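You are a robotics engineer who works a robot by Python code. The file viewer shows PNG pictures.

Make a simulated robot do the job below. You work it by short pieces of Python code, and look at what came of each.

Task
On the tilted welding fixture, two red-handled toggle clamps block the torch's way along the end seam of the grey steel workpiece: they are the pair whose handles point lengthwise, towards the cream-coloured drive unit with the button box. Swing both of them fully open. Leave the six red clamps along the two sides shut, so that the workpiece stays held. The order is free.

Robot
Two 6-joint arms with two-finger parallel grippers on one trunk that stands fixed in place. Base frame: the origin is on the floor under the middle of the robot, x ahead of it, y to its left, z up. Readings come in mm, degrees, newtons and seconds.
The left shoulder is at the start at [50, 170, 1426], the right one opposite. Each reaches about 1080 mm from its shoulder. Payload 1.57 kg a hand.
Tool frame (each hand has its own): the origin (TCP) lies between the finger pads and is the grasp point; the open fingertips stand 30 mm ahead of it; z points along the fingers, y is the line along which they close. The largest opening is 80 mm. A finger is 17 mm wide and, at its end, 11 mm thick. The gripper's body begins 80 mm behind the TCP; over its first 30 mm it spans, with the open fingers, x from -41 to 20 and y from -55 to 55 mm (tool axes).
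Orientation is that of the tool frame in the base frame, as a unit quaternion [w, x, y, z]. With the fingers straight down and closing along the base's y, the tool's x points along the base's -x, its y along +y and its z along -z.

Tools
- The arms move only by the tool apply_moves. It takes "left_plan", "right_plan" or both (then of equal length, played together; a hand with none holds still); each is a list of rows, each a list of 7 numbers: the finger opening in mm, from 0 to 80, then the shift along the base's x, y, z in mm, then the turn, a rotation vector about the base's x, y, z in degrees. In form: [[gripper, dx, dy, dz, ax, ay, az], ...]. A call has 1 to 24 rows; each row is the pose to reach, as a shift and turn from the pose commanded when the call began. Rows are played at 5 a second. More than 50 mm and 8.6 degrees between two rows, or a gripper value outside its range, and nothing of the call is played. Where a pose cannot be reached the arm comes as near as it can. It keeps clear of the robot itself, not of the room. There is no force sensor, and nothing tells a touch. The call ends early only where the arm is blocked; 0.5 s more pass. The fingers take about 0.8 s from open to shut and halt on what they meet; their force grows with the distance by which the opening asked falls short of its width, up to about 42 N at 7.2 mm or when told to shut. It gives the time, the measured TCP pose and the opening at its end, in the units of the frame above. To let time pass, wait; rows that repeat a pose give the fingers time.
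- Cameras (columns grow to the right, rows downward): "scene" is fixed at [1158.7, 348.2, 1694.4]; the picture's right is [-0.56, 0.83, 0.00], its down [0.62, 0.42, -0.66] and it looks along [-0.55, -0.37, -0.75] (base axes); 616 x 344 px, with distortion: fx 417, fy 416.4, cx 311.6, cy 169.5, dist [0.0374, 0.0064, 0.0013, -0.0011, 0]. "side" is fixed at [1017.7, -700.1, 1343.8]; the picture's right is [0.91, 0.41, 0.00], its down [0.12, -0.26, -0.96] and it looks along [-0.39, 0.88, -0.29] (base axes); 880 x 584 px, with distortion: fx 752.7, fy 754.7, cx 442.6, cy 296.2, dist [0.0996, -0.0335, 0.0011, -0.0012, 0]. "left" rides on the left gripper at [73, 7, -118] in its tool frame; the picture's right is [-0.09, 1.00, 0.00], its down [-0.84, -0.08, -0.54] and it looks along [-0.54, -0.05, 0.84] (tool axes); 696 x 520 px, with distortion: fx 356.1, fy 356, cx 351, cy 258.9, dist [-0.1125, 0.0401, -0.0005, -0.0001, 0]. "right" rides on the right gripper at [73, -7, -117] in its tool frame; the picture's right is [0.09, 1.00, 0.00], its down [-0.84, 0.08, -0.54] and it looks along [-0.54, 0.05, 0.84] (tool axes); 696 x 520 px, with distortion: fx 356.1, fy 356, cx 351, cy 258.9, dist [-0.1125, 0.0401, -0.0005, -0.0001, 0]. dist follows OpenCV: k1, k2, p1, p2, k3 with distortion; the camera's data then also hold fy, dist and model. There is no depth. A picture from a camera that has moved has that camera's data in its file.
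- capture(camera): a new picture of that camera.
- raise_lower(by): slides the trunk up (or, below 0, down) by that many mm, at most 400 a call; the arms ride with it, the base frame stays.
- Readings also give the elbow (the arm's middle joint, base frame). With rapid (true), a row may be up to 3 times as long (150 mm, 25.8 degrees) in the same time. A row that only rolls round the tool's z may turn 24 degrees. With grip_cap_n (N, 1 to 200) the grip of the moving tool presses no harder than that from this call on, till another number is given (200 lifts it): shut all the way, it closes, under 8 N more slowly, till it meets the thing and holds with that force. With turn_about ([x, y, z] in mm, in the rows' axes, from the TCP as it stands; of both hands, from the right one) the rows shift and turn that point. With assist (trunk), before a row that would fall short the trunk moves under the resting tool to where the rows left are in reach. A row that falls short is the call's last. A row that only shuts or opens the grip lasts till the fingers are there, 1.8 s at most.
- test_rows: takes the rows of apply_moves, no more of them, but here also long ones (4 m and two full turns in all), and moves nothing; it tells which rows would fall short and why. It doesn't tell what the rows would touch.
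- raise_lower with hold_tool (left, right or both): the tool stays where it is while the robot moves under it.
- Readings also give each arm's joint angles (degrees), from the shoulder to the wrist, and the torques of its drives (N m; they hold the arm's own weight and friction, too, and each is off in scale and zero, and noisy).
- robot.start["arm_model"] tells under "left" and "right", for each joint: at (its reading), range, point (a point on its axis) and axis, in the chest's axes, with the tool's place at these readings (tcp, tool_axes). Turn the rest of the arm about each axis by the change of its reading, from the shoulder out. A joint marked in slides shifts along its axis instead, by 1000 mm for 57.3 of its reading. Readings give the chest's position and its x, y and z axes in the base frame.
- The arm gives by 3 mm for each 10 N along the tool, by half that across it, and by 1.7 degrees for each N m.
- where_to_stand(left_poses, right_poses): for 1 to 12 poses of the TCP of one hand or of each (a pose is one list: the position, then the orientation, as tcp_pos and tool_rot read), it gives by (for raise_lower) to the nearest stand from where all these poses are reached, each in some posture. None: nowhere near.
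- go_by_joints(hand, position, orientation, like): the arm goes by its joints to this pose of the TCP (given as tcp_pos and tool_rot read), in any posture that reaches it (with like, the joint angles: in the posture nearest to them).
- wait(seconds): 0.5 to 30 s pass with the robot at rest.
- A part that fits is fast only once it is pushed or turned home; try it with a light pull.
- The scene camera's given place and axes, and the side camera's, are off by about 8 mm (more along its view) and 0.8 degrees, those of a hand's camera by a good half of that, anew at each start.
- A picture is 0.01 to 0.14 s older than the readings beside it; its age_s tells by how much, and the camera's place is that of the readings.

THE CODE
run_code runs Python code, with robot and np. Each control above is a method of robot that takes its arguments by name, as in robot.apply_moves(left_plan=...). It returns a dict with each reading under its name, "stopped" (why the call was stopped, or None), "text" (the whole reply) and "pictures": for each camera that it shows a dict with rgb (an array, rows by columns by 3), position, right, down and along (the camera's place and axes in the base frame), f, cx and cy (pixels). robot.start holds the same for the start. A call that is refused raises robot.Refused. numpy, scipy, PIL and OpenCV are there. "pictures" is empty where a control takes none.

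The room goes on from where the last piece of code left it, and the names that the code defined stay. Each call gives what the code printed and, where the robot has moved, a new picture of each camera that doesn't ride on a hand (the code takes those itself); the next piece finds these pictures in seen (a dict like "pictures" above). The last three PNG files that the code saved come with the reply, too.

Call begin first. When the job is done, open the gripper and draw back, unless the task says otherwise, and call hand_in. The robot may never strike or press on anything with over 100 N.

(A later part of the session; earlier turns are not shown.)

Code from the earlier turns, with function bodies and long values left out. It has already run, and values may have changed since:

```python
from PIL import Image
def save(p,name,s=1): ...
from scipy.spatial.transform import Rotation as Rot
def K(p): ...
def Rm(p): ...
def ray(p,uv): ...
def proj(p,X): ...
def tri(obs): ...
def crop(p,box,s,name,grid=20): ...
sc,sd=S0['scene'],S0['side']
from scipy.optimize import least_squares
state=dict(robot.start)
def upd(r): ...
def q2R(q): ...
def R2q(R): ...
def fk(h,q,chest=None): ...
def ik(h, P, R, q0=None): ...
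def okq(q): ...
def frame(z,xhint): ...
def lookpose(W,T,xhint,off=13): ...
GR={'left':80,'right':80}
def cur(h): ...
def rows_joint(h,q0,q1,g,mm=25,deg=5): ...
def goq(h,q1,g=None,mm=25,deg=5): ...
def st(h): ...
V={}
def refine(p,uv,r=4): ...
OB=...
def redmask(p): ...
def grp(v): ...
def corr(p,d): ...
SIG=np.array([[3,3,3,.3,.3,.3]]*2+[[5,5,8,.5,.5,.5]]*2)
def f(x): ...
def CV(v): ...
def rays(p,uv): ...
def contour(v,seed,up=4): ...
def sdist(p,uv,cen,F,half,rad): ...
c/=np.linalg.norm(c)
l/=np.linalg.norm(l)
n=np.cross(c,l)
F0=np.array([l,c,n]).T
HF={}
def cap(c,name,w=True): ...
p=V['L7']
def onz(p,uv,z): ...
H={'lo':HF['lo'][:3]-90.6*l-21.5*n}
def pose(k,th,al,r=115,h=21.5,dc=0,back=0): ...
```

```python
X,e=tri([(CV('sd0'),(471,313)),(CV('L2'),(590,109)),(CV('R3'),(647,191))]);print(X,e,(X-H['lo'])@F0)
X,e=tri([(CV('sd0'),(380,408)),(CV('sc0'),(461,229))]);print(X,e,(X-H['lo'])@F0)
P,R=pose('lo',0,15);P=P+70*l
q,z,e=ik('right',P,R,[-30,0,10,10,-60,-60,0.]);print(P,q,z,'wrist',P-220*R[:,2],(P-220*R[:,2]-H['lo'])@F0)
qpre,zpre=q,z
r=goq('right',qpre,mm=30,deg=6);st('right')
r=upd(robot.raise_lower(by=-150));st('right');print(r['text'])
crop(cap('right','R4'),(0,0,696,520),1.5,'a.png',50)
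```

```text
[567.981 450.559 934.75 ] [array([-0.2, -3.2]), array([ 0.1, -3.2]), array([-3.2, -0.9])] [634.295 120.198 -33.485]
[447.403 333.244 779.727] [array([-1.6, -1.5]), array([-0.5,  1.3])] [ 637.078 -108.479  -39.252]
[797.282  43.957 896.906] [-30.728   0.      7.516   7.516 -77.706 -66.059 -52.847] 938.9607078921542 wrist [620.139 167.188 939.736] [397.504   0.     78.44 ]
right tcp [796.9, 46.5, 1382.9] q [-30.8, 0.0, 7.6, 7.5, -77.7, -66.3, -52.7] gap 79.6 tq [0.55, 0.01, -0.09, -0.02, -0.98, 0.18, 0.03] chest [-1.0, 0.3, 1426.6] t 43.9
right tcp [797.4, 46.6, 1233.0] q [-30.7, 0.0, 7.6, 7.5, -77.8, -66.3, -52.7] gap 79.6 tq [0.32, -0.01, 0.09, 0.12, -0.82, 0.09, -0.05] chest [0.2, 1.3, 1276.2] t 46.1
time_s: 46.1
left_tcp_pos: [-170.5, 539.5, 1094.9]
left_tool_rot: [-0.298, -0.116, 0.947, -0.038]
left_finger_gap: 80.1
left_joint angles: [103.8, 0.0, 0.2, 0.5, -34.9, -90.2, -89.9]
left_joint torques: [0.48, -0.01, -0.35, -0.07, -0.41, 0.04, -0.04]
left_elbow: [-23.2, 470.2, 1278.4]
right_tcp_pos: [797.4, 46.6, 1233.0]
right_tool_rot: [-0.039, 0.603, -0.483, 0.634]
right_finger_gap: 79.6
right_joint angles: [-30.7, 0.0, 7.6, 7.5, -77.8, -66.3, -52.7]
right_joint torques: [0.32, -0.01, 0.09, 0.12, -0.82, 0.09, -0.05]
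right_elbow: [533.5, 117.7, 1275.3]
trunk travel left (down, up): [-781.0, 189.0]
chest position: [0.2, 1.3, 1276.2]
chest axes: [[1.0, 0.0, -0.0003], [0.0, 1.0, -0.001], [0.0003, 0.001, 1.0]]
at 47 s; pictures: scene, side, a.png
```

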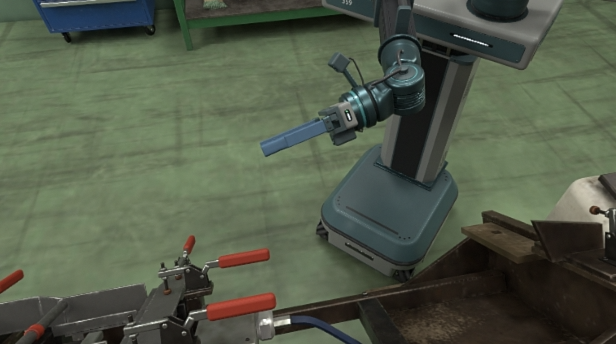

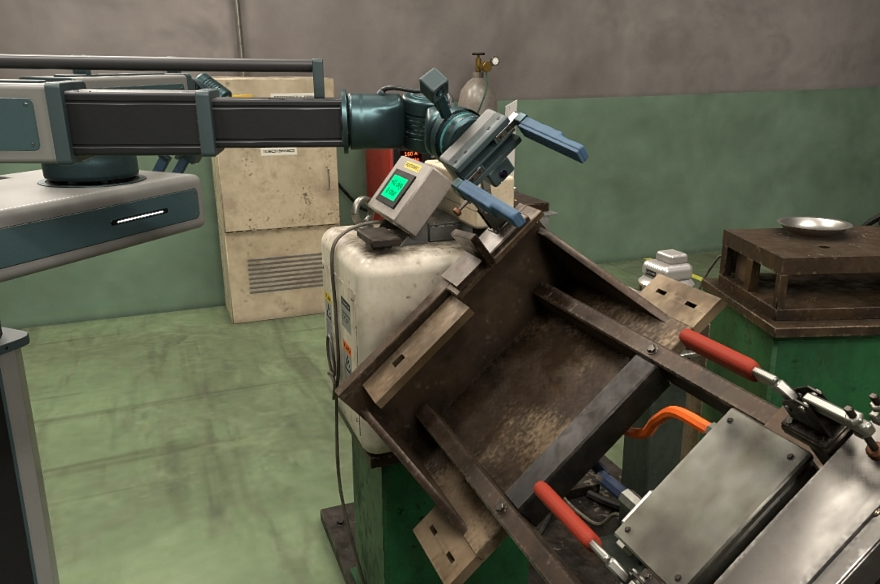

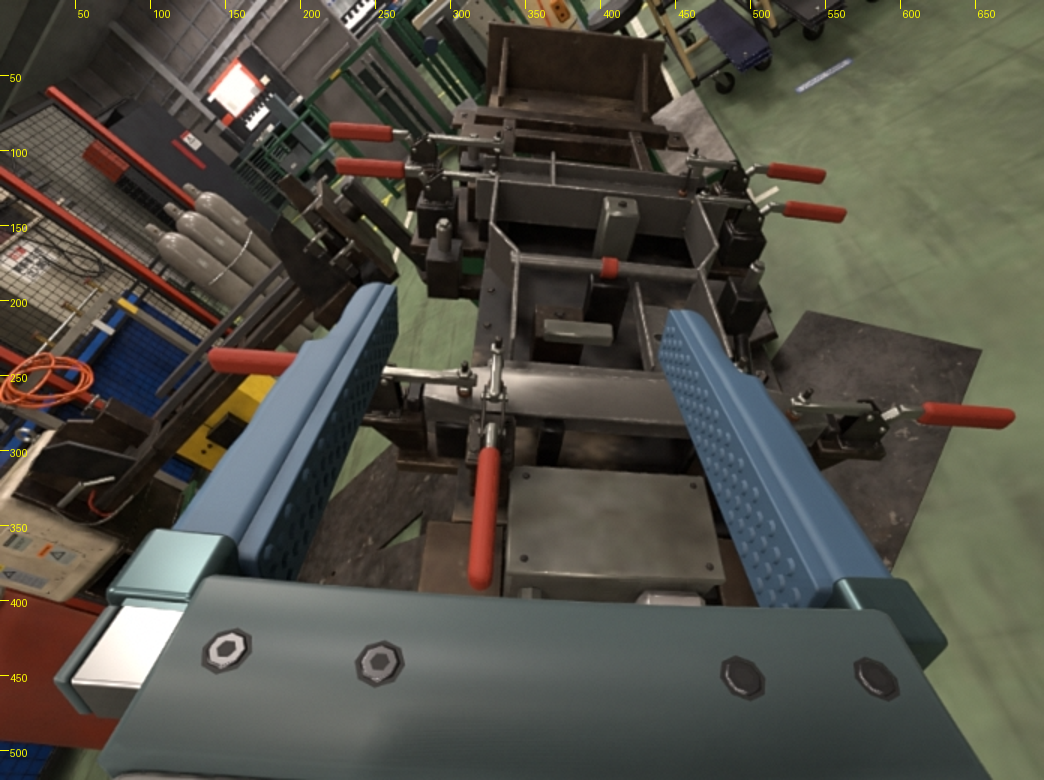

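```python
def wrist(P,R): return P-220*R[:,2]
def arm(dP,dR,g=None,n_=1,**kw):
    g=GR['right'] if g is None else g;GR['right']=g
    rv=Rot.from_matrix(dR).as_rotvec()
    rows=[[float(g),*map(float,np.array(dP)*(i/n_)),*map(float,np.degrees(rv)*(i/n_))] for i in range(1,n_+1)]
    r=upd(robot.apply_moves(right_plan=rows,**kw))
    if r['stopped']: print('STOPPED',r['stopped'])
    return r
def trunk(dz):
    r=upd(robot.raise_lower(by=float(dz)))
    if r['stopped']: print('STOPPED trunk',r['stopped'])
    return r
def err(P,R):
    p,r=cur('right');return (p-P),np.degrees(Rot.from_matrix(r@R.T).as_rotvec())
def servo(P,R,it=2,g=None):
    # free-air correction to a measured pose
    for i in range(it):
        p,r=cur('right');dz=wrist(P,R)[2]-wrist(p,r)[2]
        if abs(dz)>.7: trunk(dz)
        p,r=cur('right');d=P-p;d[2]-=wrist(P,R)[2]-wrist(p,r)[2]
        arm(d,R@r.T,g,n_=max(1,int(np.ceil(np.linalg.norm(d)/12))))
    print('servo err',*err(P,R))
trunk(-100)
off=np.array([0,0,240.])
P,R=pose('lo',0,15);servo(P+off,R)
LOG=[]
def step(k,t0,t1,a0=15,off=np.zeros(3),**kw):
    P0,R0_=pose(k,t0,a0+t0,**kw);P1,R1_=pose(k,t1,a0+t1,**kw)
    dz=wrist(P1,R1_)[2]-wrist(P0,R0_)[2]
    r=trunk(dz);z1=state['chest position'][2]
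    r2=arm(P1-P0-[0,0,dz],R1_@R0_.T)
    ep,er=err(P1+off,R1_)
    LOG.append((k,t1,ep,er,state['right_joint torques'],state['right_joint angles']))
    print(f"{t1:5.1f} dz {dz:4.1f} z {z1} e(tool)",np.round(ep@R1_,1),np.round(er@R1_,1),state['right_joint torques'],state['right_finger_gap'],state['time_s'])
    return r['stopped'] or r2['stopped']
for t in range(0,10): step('lo',t,t+1,off=off)
```

```text
servo err [0.18  0.6   0.894] [0.263 0.062 0.183]
  1.0 dz  4.3 z 1185.8 e(tool) [-0.4 -2.   0.3] [-0.  0.  0.] [0.24, -0.01, -0.12, 0.12, -0.78, 0.22, -0.05] 79.6 53.7
  2.0 dz  4.3 z 1189.1 e(tool) [ 0.5 -0.9 -0.2] [ 0.1 -0.   0.2] [0.34, -0.02, 0.18, -0.11, -0.75, 0.24, -0.05] 79.6 55.2
  3.0 dz  4.3 z 1192.5 e(tool) [-0.4 -1.8  0.1] [ 0.3 -0.1  0.1] [0.35, -0.02, 0.34, 0.21, -0.75, 0.24, -0.05] 79.6 56.4
  4.0 dz  4.2 z 1196.8 e(tool) [ 0.1 -1.3 -0.2] [ 0.2 -0.   0.3] [0.4, 0.02, -0.05, 0.3, -0.73, 0.25, -0.04] 79.6 57.7
  5.0 dz  4.2 z 1201.4 e(tool) [ 0.8 -0.   1.1] [ 0.2 -0.1 -0.2] [0.36, 0.0, 0.14, -0.24, -0.73, 0.27, -0.05] 79.6 58.8
  6.0 dz  4.2 z 1207.0 e(tool) [0.1 0.2 0.3] [-0.1 -0.   0. ] [0.31, 0.02, 0.03, 0.2, -0.72, 0.32, 0.02] 79.6 60.3
  7.0 dz  4.2 z 1210.4 e(tool) [ 0.4 -2.3  1.3] [ 0.2  0.  -0. ] [0.36, -0.01, -0.03, 0.27, -0.69, 0.31, -0.05] 79.6 61.4
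  8.0 dz  4.1 z 1213.4 e(tool) [ 1.  -0.9 -0.7] [ 0.3 -0.1  0.3] [0.22, -0.02, 0.56, 0.56, -0.69, 0.3, -0.06] 79.6 62.7
  9.0 dz  4.1 z 1219.1 e(tool) [ 0.1 -1.1 -1. ] [ 0.4 -0.1  0.2] [0.45, -0.01, -0.26, -0.06, -0.68, 0.34, -0.04] 79.6 63.9
 10.0 dz  4.1 z 1222.9 e(tool) [ 0.2 -0.6  0.6] [ 0.2 -0.2  0.3] [0.41, 0.0, -0.19, -0.18, -0.66, 0.36, -0.05] 79.6 65.4
at 65 s; pictures: scene, side
```

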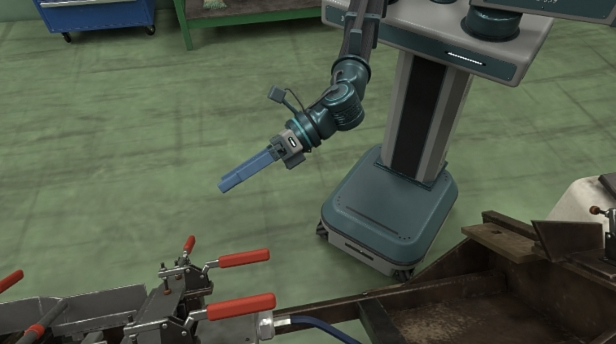

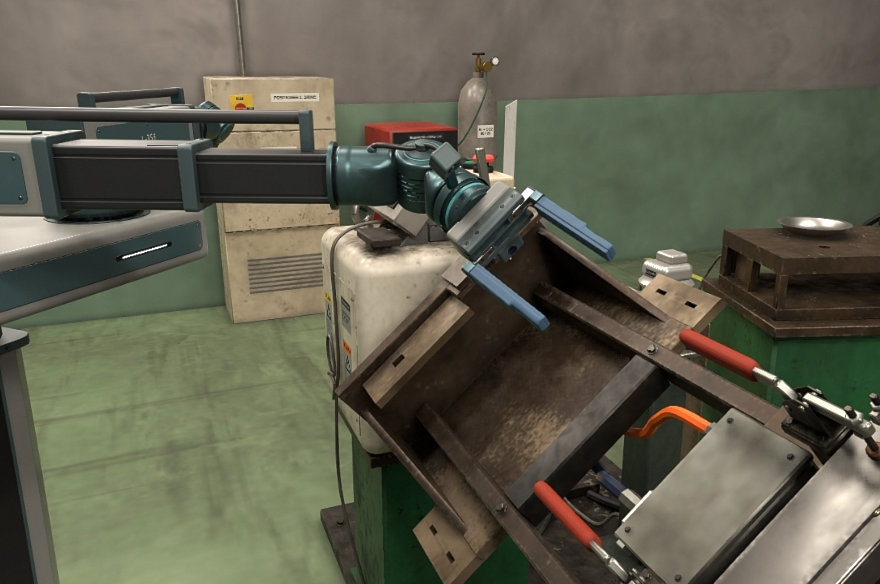

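```python
for t in range(10,90,4): step('lo',t,t+4,off=off)
DRY=list(LOG)
```

```text
14.0 dz 16.0 z 1238.3 e(tool) [-0.1 -2.1 -0.5] [ 0.3  0.1 -0.1] [0.09, 0.01, 0.09, 0.15, -0.6, 0.32, -0.06] 79.6 66.9
 18.0 dz 15.4 z 1252.3 e(tool) [ 0.5 -1.9  1.7] [0. 0. 0.] [-0.24, 0.0, 0.12, 0.19, -0.53, 0.3, -0.04] 79.6 68.3
 22.0 dz 14.7 z 1268.4 e(tool) [-0.  -2.5 -1.1] [0.1 0.2 0.1] [0.35, 0.0, -0.08, 0.02, -0.47, 0.4, -0.05] 79.6 69.8
 26.0 dz 14.0 z 1284.0 e(tool) [ 0.  -1.3  0.3] [ 0.4 -0.3  0.3] [-0.02, -0.02, 0.06, 0.08, -0.45, 0.65, -0.02] 79.6 71.3
 30.0 dz 13.2 z 1295.6 e(tool) [ 0.7 -2.3 -0.4] [0.4 0.  0.1] [-0.06, 0.0, -0.25, 0.14, -0.34, 0.7, -0.05] 79.6 72.8
 34.0 dz 12.4 z 1308.1 e(tool) [ 0.3 -0.8 -0.7] [0.4 0.1 0.1] [0.04, -0.01, -0.04, 0.12, -0.27, 0.64, -0.03] 79.6 74.3
 38.0 dz 11.5 z 1320.3 e(tool) [ 0.4 -1.8 -1.2] [0.2 0.3 0.2] [-0.55, -0.02, -0.15, -0.34, -0.14, 0.81, -0.05] 79.6 75.6
 42.0 dz 10.5 z 1329.4 e(tool) [-0.6 -2.  -0.2] [0.2 0.1 0.1] [0.4, 0.01, -0.23, -0.06, -0.06, 0.72, 0.02] 79.6 77.1
 46.0 dz  9.5 z 1339.2 e(tool) [ 2.2 -1.4  1.1] [ 0.2 -0.   0.2] [-0.06, -0.02, -0.42, -0.24, 0.04, 0.72, -0.05] 79.6 78.5
 50.0 dz  8.4 z 1349.9 e(tool) [ 1.9 -0.6  1.2] [ 0.2 -0.1 -0.1] [-0.16, 0.0, -0.27, -0.26, 0.05, 0.73, -0.01] 79.6 79.8
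 54.0 dz  7.3 z 1356.4 e(tool) [ 1.5 -0.8  0.7] [0.1 0.  0.1] [0.04, 0.01, -0.56, -0.48, 0.17, 0.66, -0.04] 79.6 81.0
 58.0 dz  6.2 z 1360.9 e(tool) [ 0.3 -0.9  1.1] [ 0.4 -0.1  0. ] [-0.05, -0.01, -0.36, -0.33, 0.17, 0.58, 0.01] 79.6 82.4
 62.0 dz  5.0 z 1366.7 e(tool) [ 1.5 -1.7 -1.6] [0.3 0.  0.1] [-0.11, 0.01, -0.23, -0.24, 0.27, 0.54, -0.04] 79.6 83.7
 66.0 dz  3.8 z 1369.9 e(tool) [ 0.2 -1.2 -0.5] [0.1 0.  0.1] [0.46, 0.01, -0.24, 0.19, 0.26, 0.48, 0.01] 79.6 84.9
 70.0 dz  2.6 z 1373.5 e(tool) [-1.7 -0.  -0.9] [ 0.3 -0.1 -0. ] [0.45, -0.02, 0.13, 0.14, 0.5, 0.4, -0.03] 79.6 86.2
 74.0 dz  1.4 z 1375.1 e(tool) [ 0.7 -1.7  0.2] [ 0.5  0.1 -0. ] [0.0, 0.0, -0.23, -0.18, 0.49, 0.37, -0.04] 79.6 87.3
 78.0 dz  0.2 z 1375.0 e(tool) [ 0.3 -0.9 -1.2] [0.6 0.1 0. ] [-0.33, 0.0, -0.09, -0.13, 0.54, 0.35, -0.01] 79.6 88.4
 82.0 dz -1.1 z 1375.0 e(tool) [ 0.4 -0.4 -1.3] [0.3 0.2 0.3] [0.34, 0.0, -0.14, -0.12, 0.58, 0.26, -0.02] 79.6 89.7
 86.0 dz -2.3 z 1371.0 e(tool) [ 0.7 -0.5 -0.3] [ 0.3 -0.1  0.2] [0.0, -0.02, -1.15, -1.01, 0.72, 0.13, -0.04] 79.6 90.9
 90.0 dz -3.5 z 1367.1 e(tool) [ 0.8 -0.9 -1.1] [0.3 0.  0.1] [0.39, 0.0, -0.15, -0.14, 0.7, 0.11, 0.0] 79.6 92.1
at 92 s; pictures: scene, side
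```

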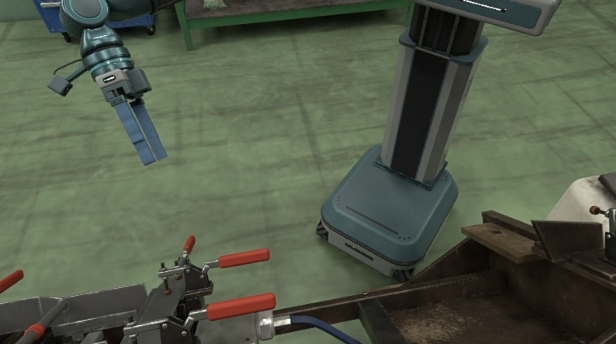

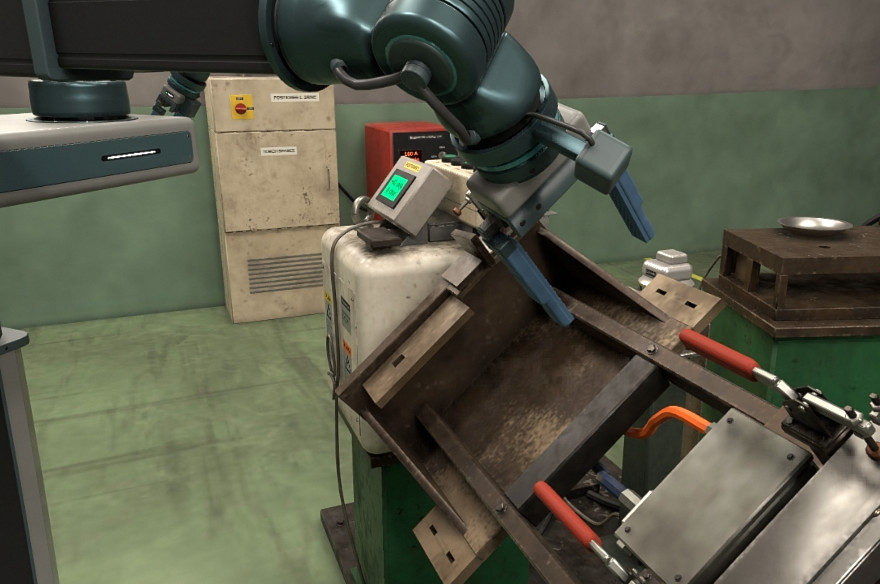

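```python
r=goq('right',qpre,g=56,mm=30,deg=6);st('right')
trunk(zpre+100-state['chest position'][2]);st('right');st('left')
def overlay(v,name,k,th=0,box=None,s=2):
    from PIL import ImageDraw
    p=CV(v);box=box or (0,0,p['rgb'].shape[1],p['rgb'].shape[0]);crop(p,box,s,name,50 if s<3 else 20)
    im=Image.open(name);d=ImageDraw.Draw(im)
    t=np.radians(th);e=np.cos(t)*l+np.sin(t)*n;m=-np.sin(t)*l+np.cos(t)*n
    def ln(A,B,col):
        u=(proj(p,np.linspace(A,B,8))+.5-box[:2])*s;d.line([tuple(x) for x in u],fill=col)
    cen=H[k]+90.6*e+21.5*m
    for sc_ in(-1,1):
        for sn in(-1,1): ln(cen-53*e+sc_*8.3*c+sn*11.2*m,cen+53*e+sc_*8.3*c+sn*11.2*m,(0,255,0))
    ln(H[k]-9*c,H[k]+9*c,(0,255,255))
    im.save(name)
cap('right','R5');overlay('R5','a.png','lo')
```

```text
right tcp [797.5, 43.9, 1324.3] q [-30.5, 0.0, 7.5, 7.5, -77.5, -65.8, -53.1] gap 56.3 tq [0.38, -0.02, -0.02, -0.2, -0.86, 0.19, -0.04] chest [0.6, 1.8, 1369.1] t 97.3
right tcp [796.8, 43.7, 995.1] q [-30.6, 0.0, 7.5, 7.5, -77.6, -65.8, -53.0] gap 56.3 tq [-0.15, 0.01, 0.16, 0.25, -0.93, 0.03, 0.01] chest [1.4, 0.9, 1038.8] t 101.4
left tcp [-169.1, 539.2, 856.7] q [103.8, 0.0, 0.2, 0.5, -34.9, -90.2, -89.9] gap 80.1 tq [0.49, 0.0, -0.13, 0.24, -0.42, 0.06, -0.04] chest [1.4, 0.9, 1038.8] t 101.4
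at 102 s; pictures: scene, side, a.png
```

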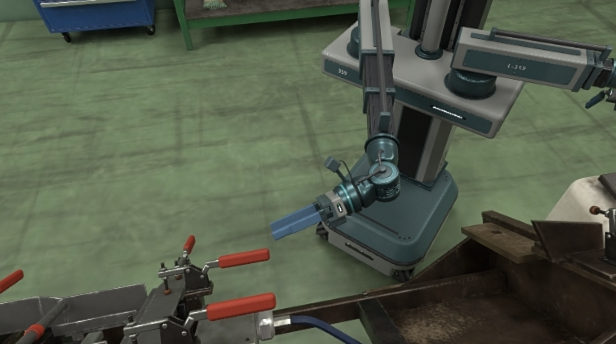

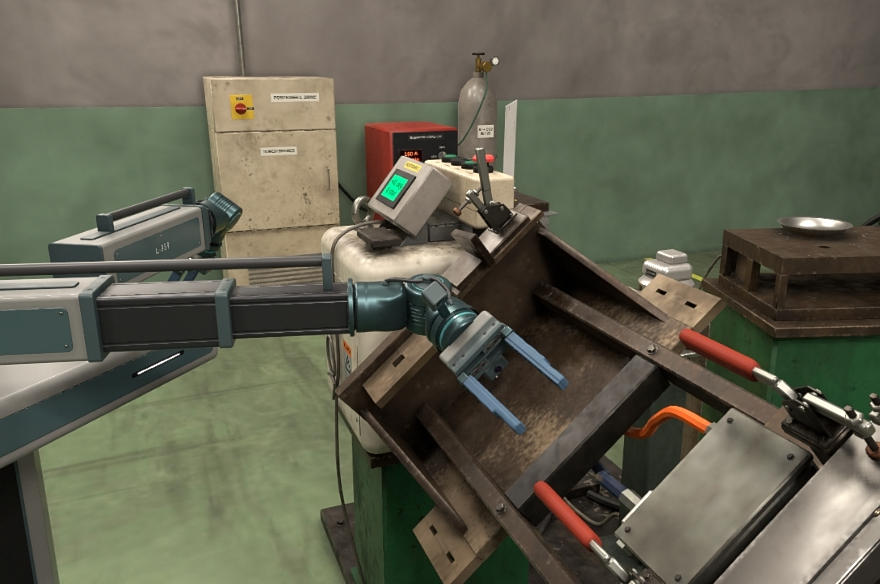

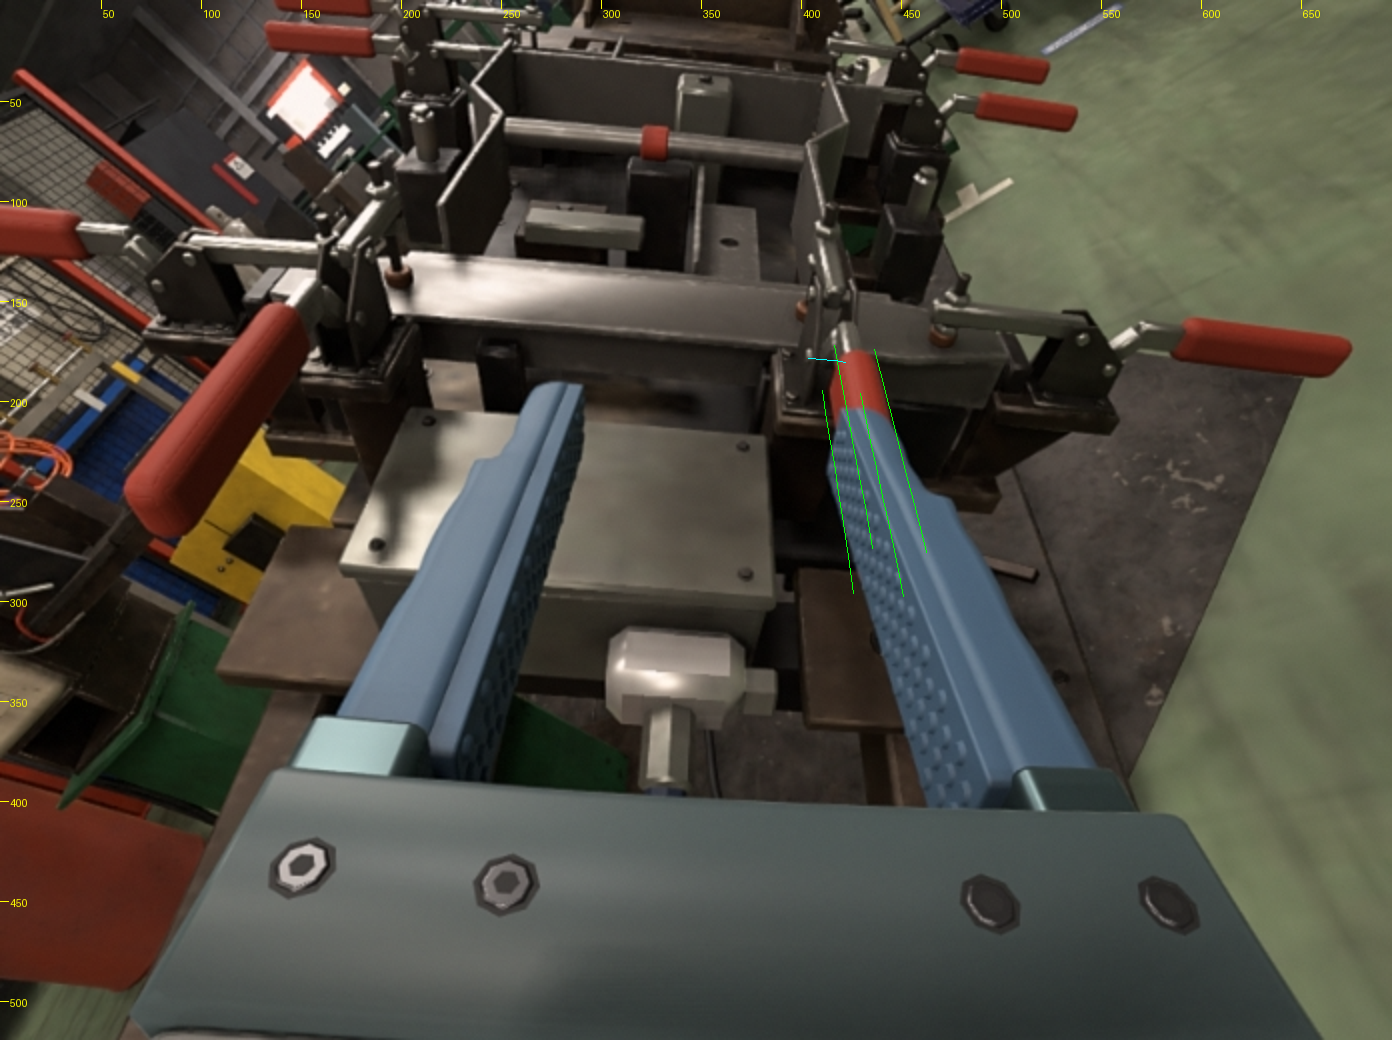

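```python
trunk(-60);st('right');st('left')
P,R=pose('lo',0,15);servo(P+70*l,R);st('right');st('left')
cap('right','R6');overlay('R6','a.png','lo')
```

```text
right tcp [797.7, 44.1, 935.1] q [-30.5, 0.0, 7.5, 7.5, -77.5, -65.8, -53.1] gap 56.3 tq [0.11, -0.02, -0.09, 0.04, -0.81, 0.09, -0.05] chest [0.9, 2.1, 977.8] t 103.2
left tcp [-170.1, 540.1, 797.8] q [103.8, 0.0, 0.2, 0.5, -35.0, -90.2, -89.9] gap 80.1 tq [0.12, 0.0, -0.27, -0.18, -0.4, 0.02, -0.03] chest [0.9, 2.1, 977.8] t 103.2
servo err [0.418 0.743 0.094] [-0.046 -0.056 -0.155]
right tcp [797.7, 44.7, 897.0] q [-30.6, 0.0, 7.6, 7.5, -77.7, -66.1, -52.8] gap 56.3 tq [0.51, -0.01, -0.36, -0.26, -0.82, 0.12, -0.04] chest [-0.4, 1.1, 940.6] t 106.3
left tcp [-170.1, 539.0, 758.2] q [103.8, 0.0, 0.2, 0.5, -34.9, -90.2, -89.9] gap 80.1 tq [0.01, -0.01, 0.21, 0.19, -0.46, -0.01, -0.01] chest [-0.4, 1.1, 940.6] t 106.3
at 107 s; pictures: scene, side, a.png
```

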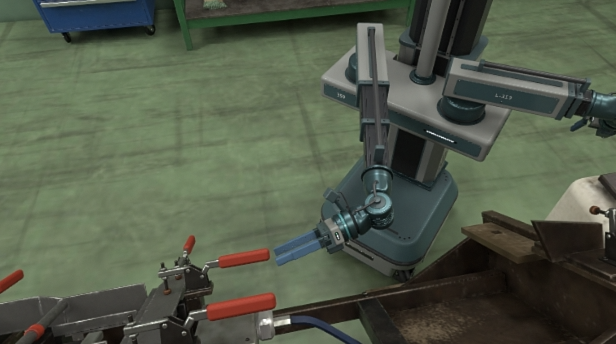

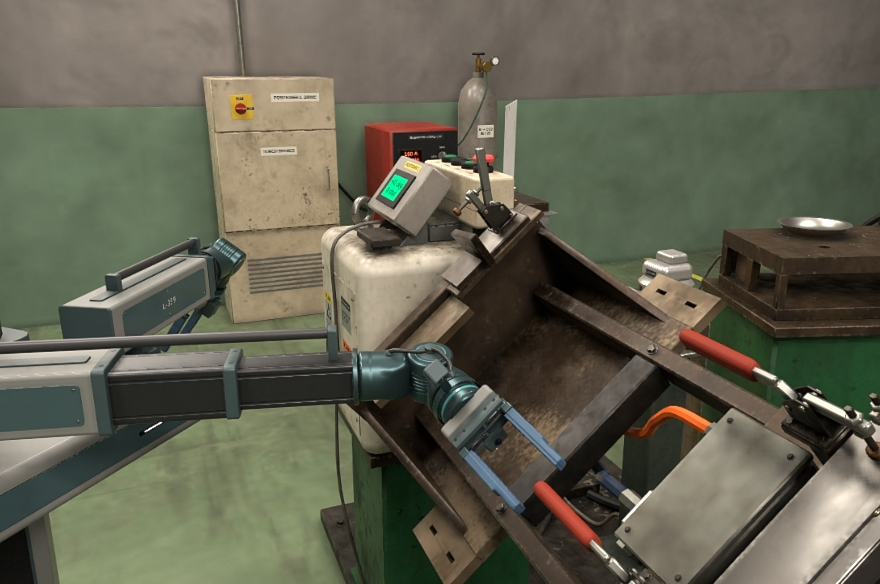

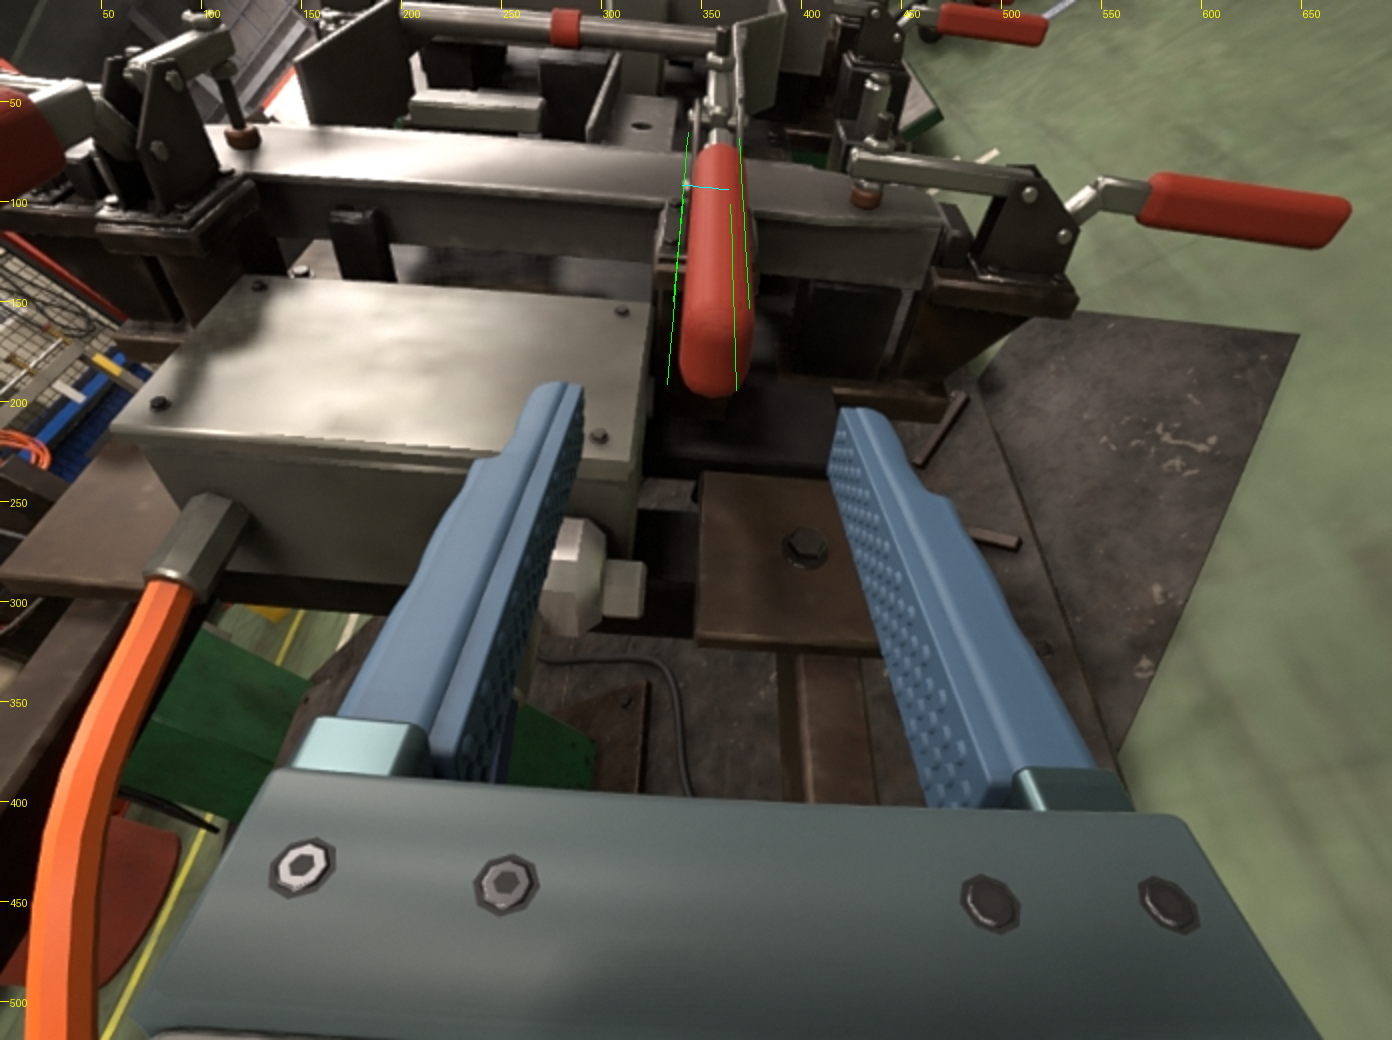

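```python
p,r=cur('right')
tips=[p+r@np.array([x,y,30]) for x in(8.5,-8.5) for y in(-28.1,28.1)]
print(proj(CV('R6'),tips),proj(V['R6'],tips))
H['lo']=H['lo']-1.5*c
P,R=pose('lo',0,15)
arm(-70*l-1.5*c*[1,1,0],np.eye(3),n_=6);servo(P,R,it=1);st('right')
cap('right','R7');overlay('R7','a.png','lo')
```

```text
[[287.094 181.181]
 [415.17  192.449]
 [286.926 216.501]
 [408.348 226.524]] [[287.71  193.102]
 [413.603 204.038]
 [287.648 227.154]
 [406.993 236.972]]
servo err [ 0.676  0.6   -1.217] [ 0.244 -0.362 -0.117]
right tcp [846.8, -5.6, 894.7] q [-24.8, 0.0, 8.1, 8.1, -77.2, -60.3, -53.7] gap 56.3 tq [0.34, 0.01, 0.21, 0.04, -0.88, 0.2, 0.0] chest [0.8, 0.8, 937.7] t 109.5
at 110 s; pictures: scene, side, a.png
```

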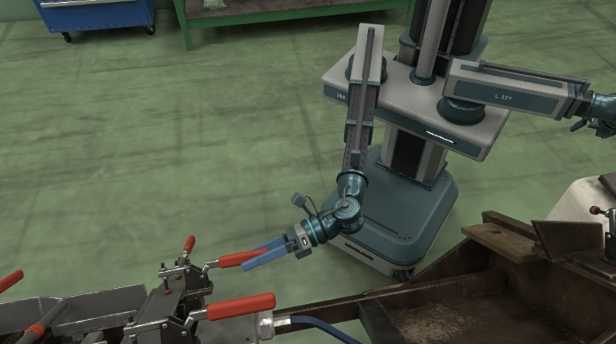

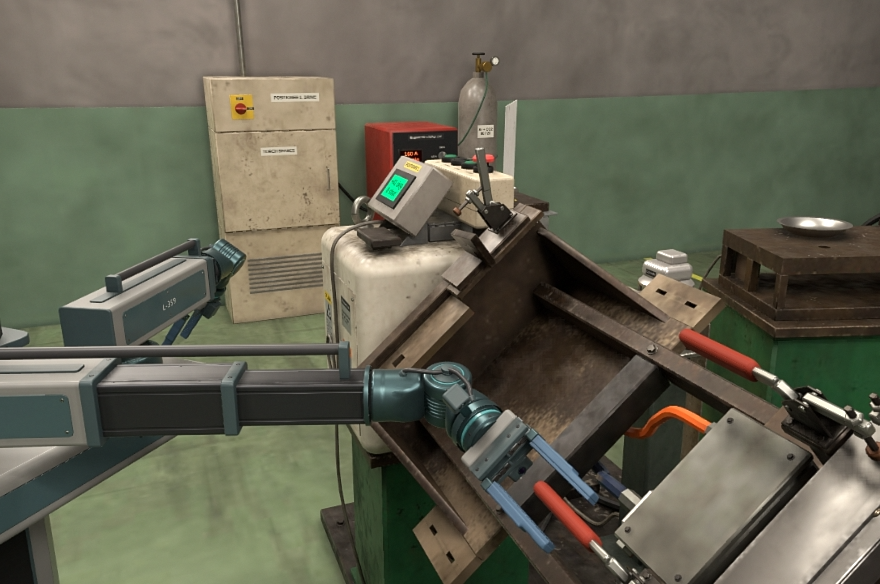

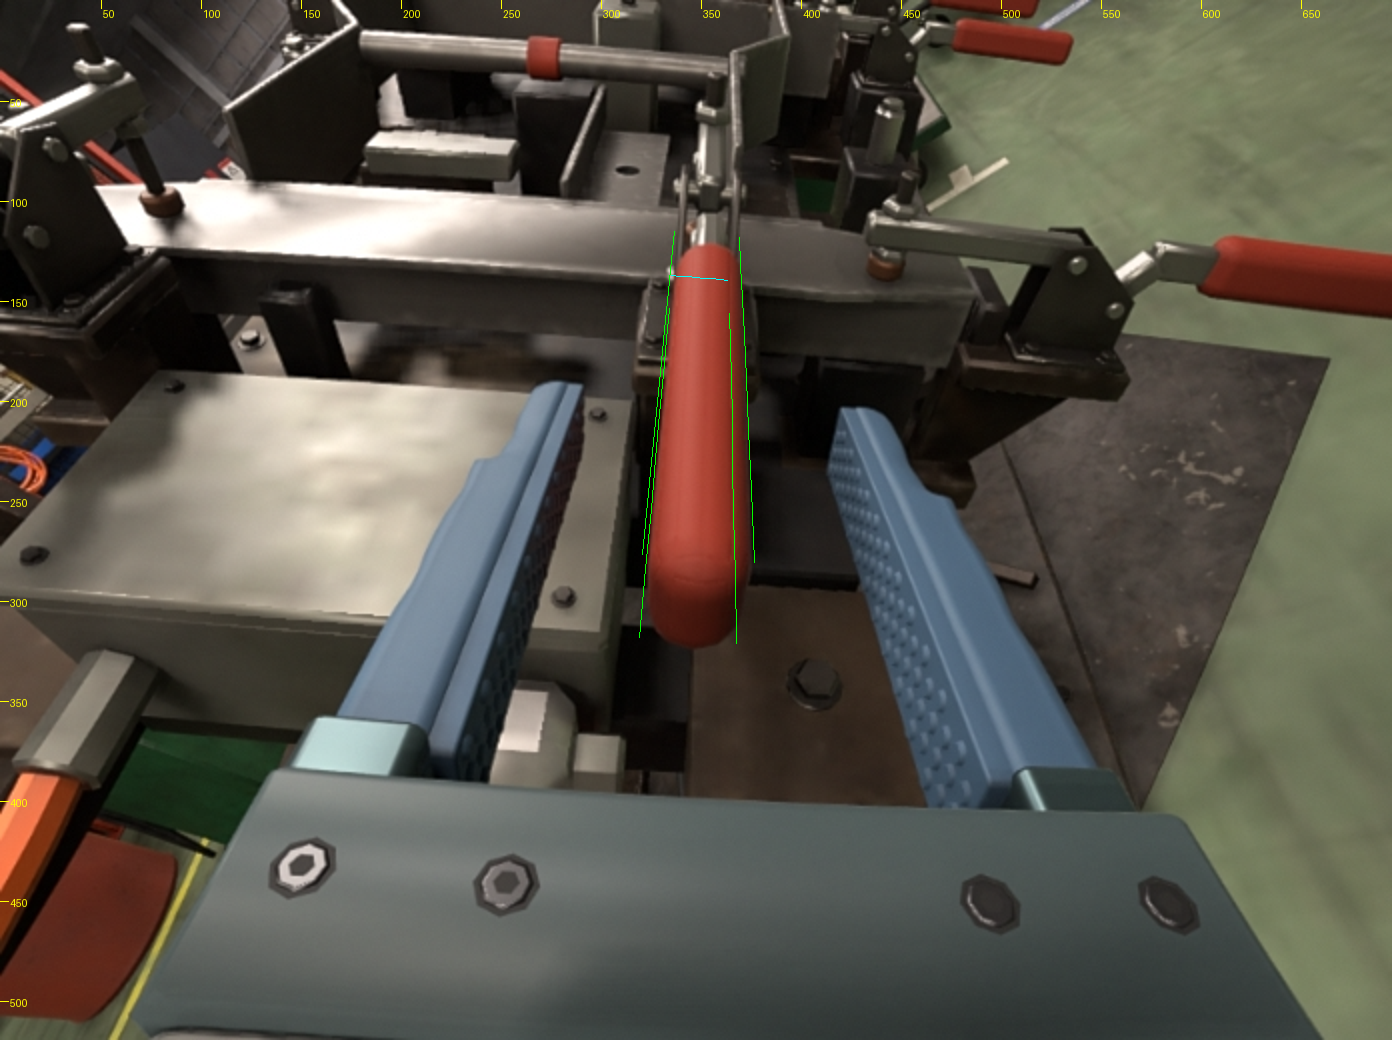

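```python
add={'A':{'R5':(371.3,222.5),'R6':(310.3,155.5),'R7':(298.5,206.5),'R4':(463.5,324)},
'B':{'R5':(372.5,286.5),'R6':(299,218),'R7':(281,298),'R4':(469,377.5)},
'C':{'R5':(214,210),'R6':(129.5,142.5),'R7':(87,192.5),'R4':(351,317)},
'D':{'R5':(188,272),'R6':(79.5,201.5),'R7':(17,277),'R4':(349.3,372)}}
for k in add:
    for v,uv in add[k].items():
        u2=refine(V[v],uv,6 if v in('R6','R7') else 4) if k in 'AC' or v in('R4','R5') else (uv[0]-.5,uv[1]-.5)
        OB[k][v]=u2
OB['loH'].update({'R6':(342.5,91.5),'R7':(335,134.5)})
OB['loB'].update({'R7':(338,93)})
OB['sH']={'R5':(554.5,185),'R6':(531.5,118),'R7':(557.5,155)}
OB['sB']={'R5':(541,168.7),'R6':(515.3,96),'R7':(538,132)}
OB['hiHl']={'R6':(79,74.5),'R7':(17.5,118)}
OB['hiBl']={'R6':(87,39),'R7':(27,74.5)}
OB['hex']={'R2':(342,69),'R3':(350.5,78),'R6':(403,272),'R7':(408,339)}
names=list(OB);views=sorted({v for k in OB for v in OB[k] if v[0] in 'RL'})
X0=np.array([tri([(V[v],uv) for v,uv in OB[k].items()])[0] for k in names])
p7,r7=cur('right');tipsW=np.array([p7+r7@np.array([x,y,30]) for x in(8.5,-8.5) for y in(-28.1,28.1)]);tipsUV=np.array([(290.7,191.7),(419,203.5),(290.5,225),(412.7,235.5)])
nv=len(views);PS=np.array([.7,.7,.7,.15,.15,.15])
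def camx(x,v):
    D=x[:24].reshape(4,6)[grp(v)]
    if v in views: D=D+x[24:24+6*nv].reshape(-1,6)[views.index(v)]
    return corr(V[v],D)
def f(x):
    D=x[:24].reshape(4,6);E=x[24:24+6*nv].reshape(-1,6);X=x[24+6*nv:].reshape(-1,3);res=[(D/SIG).ravel(),(E/PS).ravel()]
    cs={v:camx(x,v) for v in views+['sc0','sd0']}
    for v in cs:
        idx=[i for i,k in enumerate(names) if v in OB[k]]
        res.append(((proj(cs[v],X[idx])-np.array([OB[names[i]][v] for i in idx]))/.7).ravel())
    res.append(((proj(corr(V['R7'],D[0]),tipsW)-tipsUV)/1.5).ravel())
    return np.concatenate(res)
s=least_squares(f,np.r_[np.zeros(24+6*nv),X0.ravel()],loss='soft_l1',max_nfev=40)
DC=s.x[:24].reshape(4,6);PT=dict(zip(names,s.x[24+6*nv:].reshape(-1,3)));print(DC);print(views);print(s.x[24:24+6*nv].reshape(-1,6))
for k in names: print(k,PT[k],(PT[k]-H['lo'])@F0,{v:np.round(proj(camx(s.x,v),PT[k])[0]-uv,1).tolist() for v,uv in OB[k].items()})
SX=s.x.copy()
cs={v:contour(v,s_) for v,s_ in {'R1':(375,15),'R2':(375,42),'L1':(318,206),'sc0':(245,258),'sd0':(565,513),'R3':(360,111),'R6':(358,130),'R7':(350,220)}.items()}
def g(x):
    F=F0@Rot.from_rotvec(np.radians([0,x[7],x[8]])).as_matrix()
    return np.concatenate([sdist(camx(SX,v),cs[v],x[:3],F,x[3:6],x[6]) for v in cs])
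ss=least_squares(g,HF['lo'],loss='cauchy',f_scale=.7);print(ss.x,(ss.x[:3]-H['lo'])@F0,np.median(np.abs(ss.fun)))
```

```text
[[-3.727  1.77   2.466  0.128 -0.373 -0.131]
 [-2.767  0.295 -5.142 -0.017  0.256 -0.276]
 [ 0.376  0.183  0.289  0.009 -0.063  0.038]
 [ 4.731  0.377 -3.618  0.594 -0.246  0.101]]
['L0', 'L1', 'R0', 'R1', 'R2', 'R3', 'R4', 'R5', 'R6', 'R7']
[[-0.094  0.063 -0.104  0.008  0.053  0.019]
 [-0.018 -0.047 -0.038 -0.012 -0.001 -0.078]
 [ 0.065  0.127 -0.029  0.066 -0.046 -0.06 ]
 [-0.041  0.375  0.056  0.08  -0.027  0.013]
 [-0.212  0.384 -0.041  0.166 -0.012  0.018]
 [ 0.221 -0.392  0.148 -0.16  -0.019 -0.114]
 [ 0.3   -0.081  0.101 -0.045 -0.123  0.004]
 [ 0.076  0.115 -0.122  0.047 -0.016 -0.087]
 [ 0.18  -0.189 -0.018 -0.042  0.064  0.048]
 [ 0.14   0.196 -0.095 -0.016 -0.013  0.095]]
A [979.763 -30.105 861.048] [  3.38  35.15 -55.65] {'R1': [-0.0, 0.2], 'R2': [-0.3, 0.1], 'R3': [0.2, -0.4], 'sd0': [-0.2, 0.2], 'R5': [0.2, 0.4], 'R6': [-0.1, 0.0], 'R7': [-0.2, -0.5], 'R4': [-0.1, 0.3]}
B [921.211  28.738 862.016] [ 86.391  36.12  -55.212] {'R1': [0.1, 0.9], 'R2': [0.0, 0.4], 'R3': [0.3, 0.2], 'L1': [-0.0, -0.1], 'sd0': [0.1, -0.5], 'R5': [0.0, -0.4], 'R6': [0.4, -0.0], 'R7': [0.8, 0.1], 'R4': [-0.3, -0.1]}
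C [1065.994   55.332  969.465] [  2.475 197.897 -54.087] {'R1': [-0.3, -0.2], 'R2': [-0.5, -0.4], 'R3': [0.2, -2.1], 'L1': [-4.4, -0.9], 'sd0': [-0.0, 0.0], 'R5': [0.2, -0.5], 'R6': [-2.4, 7.4], 'R7': [-0.3, -1.1], 'R4': [0.6, -0.5]}
D [1007.578  114.702  968.952] [ 85.76  198.243 -55.072] {'R1': [-0.0, 0.4], 'R2': [0.4, 0.2], 'R3': [0.0, -0.1], 'L1': [0.5, 0.4], 'sd0': [0.5, 0.1], 'R5': [-0.4, 0.3], 'R6': [0.4, -0.3], 'R7': [-0.0, 0.2], 'R4': [0.3, 0.1]}
loH [944.782 -73.504 889.156] [-2.415 11.971  2.024] {'R2': [-0.2, -0.0], 'L1': [0.5, 0.7], 'sc0': [0.0, -0.1], 'R6': [0.2, -0.3], 'R7': [-0.3, 1.0]}
loB [955.141 -99.829 902.133] [-28.322  11.974  19.273] {'R2': [-0.0, 0.1], 'L1': [0.1, 0.4], 'sc0': [-0.0, 0.1], 'R7': [0.0, 0.1]}
hiH [1069.479   51.325 1041.113] [ -2.821 244.819   0.06 ] {'L1': [-0.0, -0.0], 'sc0': [-0.0, -0.1]}
hiB [1079.711   23.841 1053.824] [-29.456 243.962  17.709] {'L1': [0.0, 0.0], 'sc0': [0.0, 0.1]}
bolt1 [718.219 207.09  729.074] [ 356.09   -64.012 -144.233] {'R1': [0.4, -0.7], 'R2': [0.7, -0.2], 'R3': [-0.8, 1.5], 'L1': [-0.1, -0.9], 'L0': [-0.4, -0.2], 'R0': [0.1, 0.2], 'sd0': [0.1, 0.2]}
bolt2 [886.121 375.817 940.06 ] [ 355.999  254.062 -142.382] {'R1': [-0.3, -0.1], 'L0': [0.2, 0.2], 'sd0': [-0.4, 0.1]}
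sH [ 894.221 -199.486  745.927] [ -55.392 -176.422  -23.353] {'R5': [-0.0, 0.2], 'R6': [0.3, -0.1], 'R7': [-0.2, -0.1]}
sB [ 901.461 -196.695  774.917] [ -58.557 -151.99    -6.215] {'R5': [0.1, 0.1], 'R6': [-0.6, 0.5], 'R7': [0.3, -0.6]}
hiHl [1057.056   39.58  1026.334] [ -2.294 222.227   0.203] {'R6': [-0.1, -0.2], 'R7': [0.1, 0.1]}
hiBl [1064.241   12.966 1039.316] [-26.154 220.398  19.066] {'R6': [-0.0, -0.1], 'R7': [0.0, 0.1]}
hex [920.567  -0.13  745.771] [  66.492  -56.218 -128.862] {'R2': [-0.0, 0.3], 'R3': [0.0, -0.3], 'R6': [0.0, -0.4], 'R7': [-0.0, 0.3]}
[865.76  -24.075 897.364  53.632   8.268  11.549   5.478  -0.134   0.19 ] [88.472  1.833 21.817] 0.31742960028173606
at 110 s; pictures: none, as the robot has not moved
```

```python
H['lo']=H['lo']+F0@np.array([-2.2,1.8,.8]);H['hi']=H['lo']+232*c
P,R=pose('lo',0,15);servo(P,R,it=1);st('right')
arm(np.zeros(3),np.eye(3),g=26);st('right')
arm(np.zeros(3),np.eye(3),g=0,grip_cap_n=35);upd(robot.wait(seconds=.7));st('right');print(err(P,R))
cap('right','R8');overlay('R8','a.png','lo')
```

```text
servo err [ 0.833 -0.235 -1.105] [-0.134 -0.035  0.309]
right tcp [849.1, -7.4, 896.6] q [-24.5, 0.0, 8.1, 8.1, -77.2, -59.7, -54.5] gap 56.3 tq [0.12, -0.01, -0.39, -0.37, -0.84, 0.16, -0.01] chest [-0.5, 1.0, 939.8] t 111.2
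right tcp [848.7, -7.5, 896.6] q [-24.5, 0.0, 8.1, 8.1, -77.2, -59.7, -54.4] gap 26.0 tq [0.44, 0.0, 0.25, -0.22, -0.92, 0.2, 0.0] chest [-0.5, 1.0, 939.8] t 112.0
right tcp [851.0, -8.8, 896.4] q [-24.5, 0.0, 8.2, 8.1, -76.8, -60.0, -54.7] gap 16.8 tq [-1.38, -0.02, -2.39, -2.44, 2.92, -0.28, 0.04] chest [-1.0, 1.2, 940.2] t 114.1
(array([ 2.733, -1.635, -1.305]), array([-0.014,  0.283, -0.108]))
at 115 s; pictures: scene, side, a.png
```

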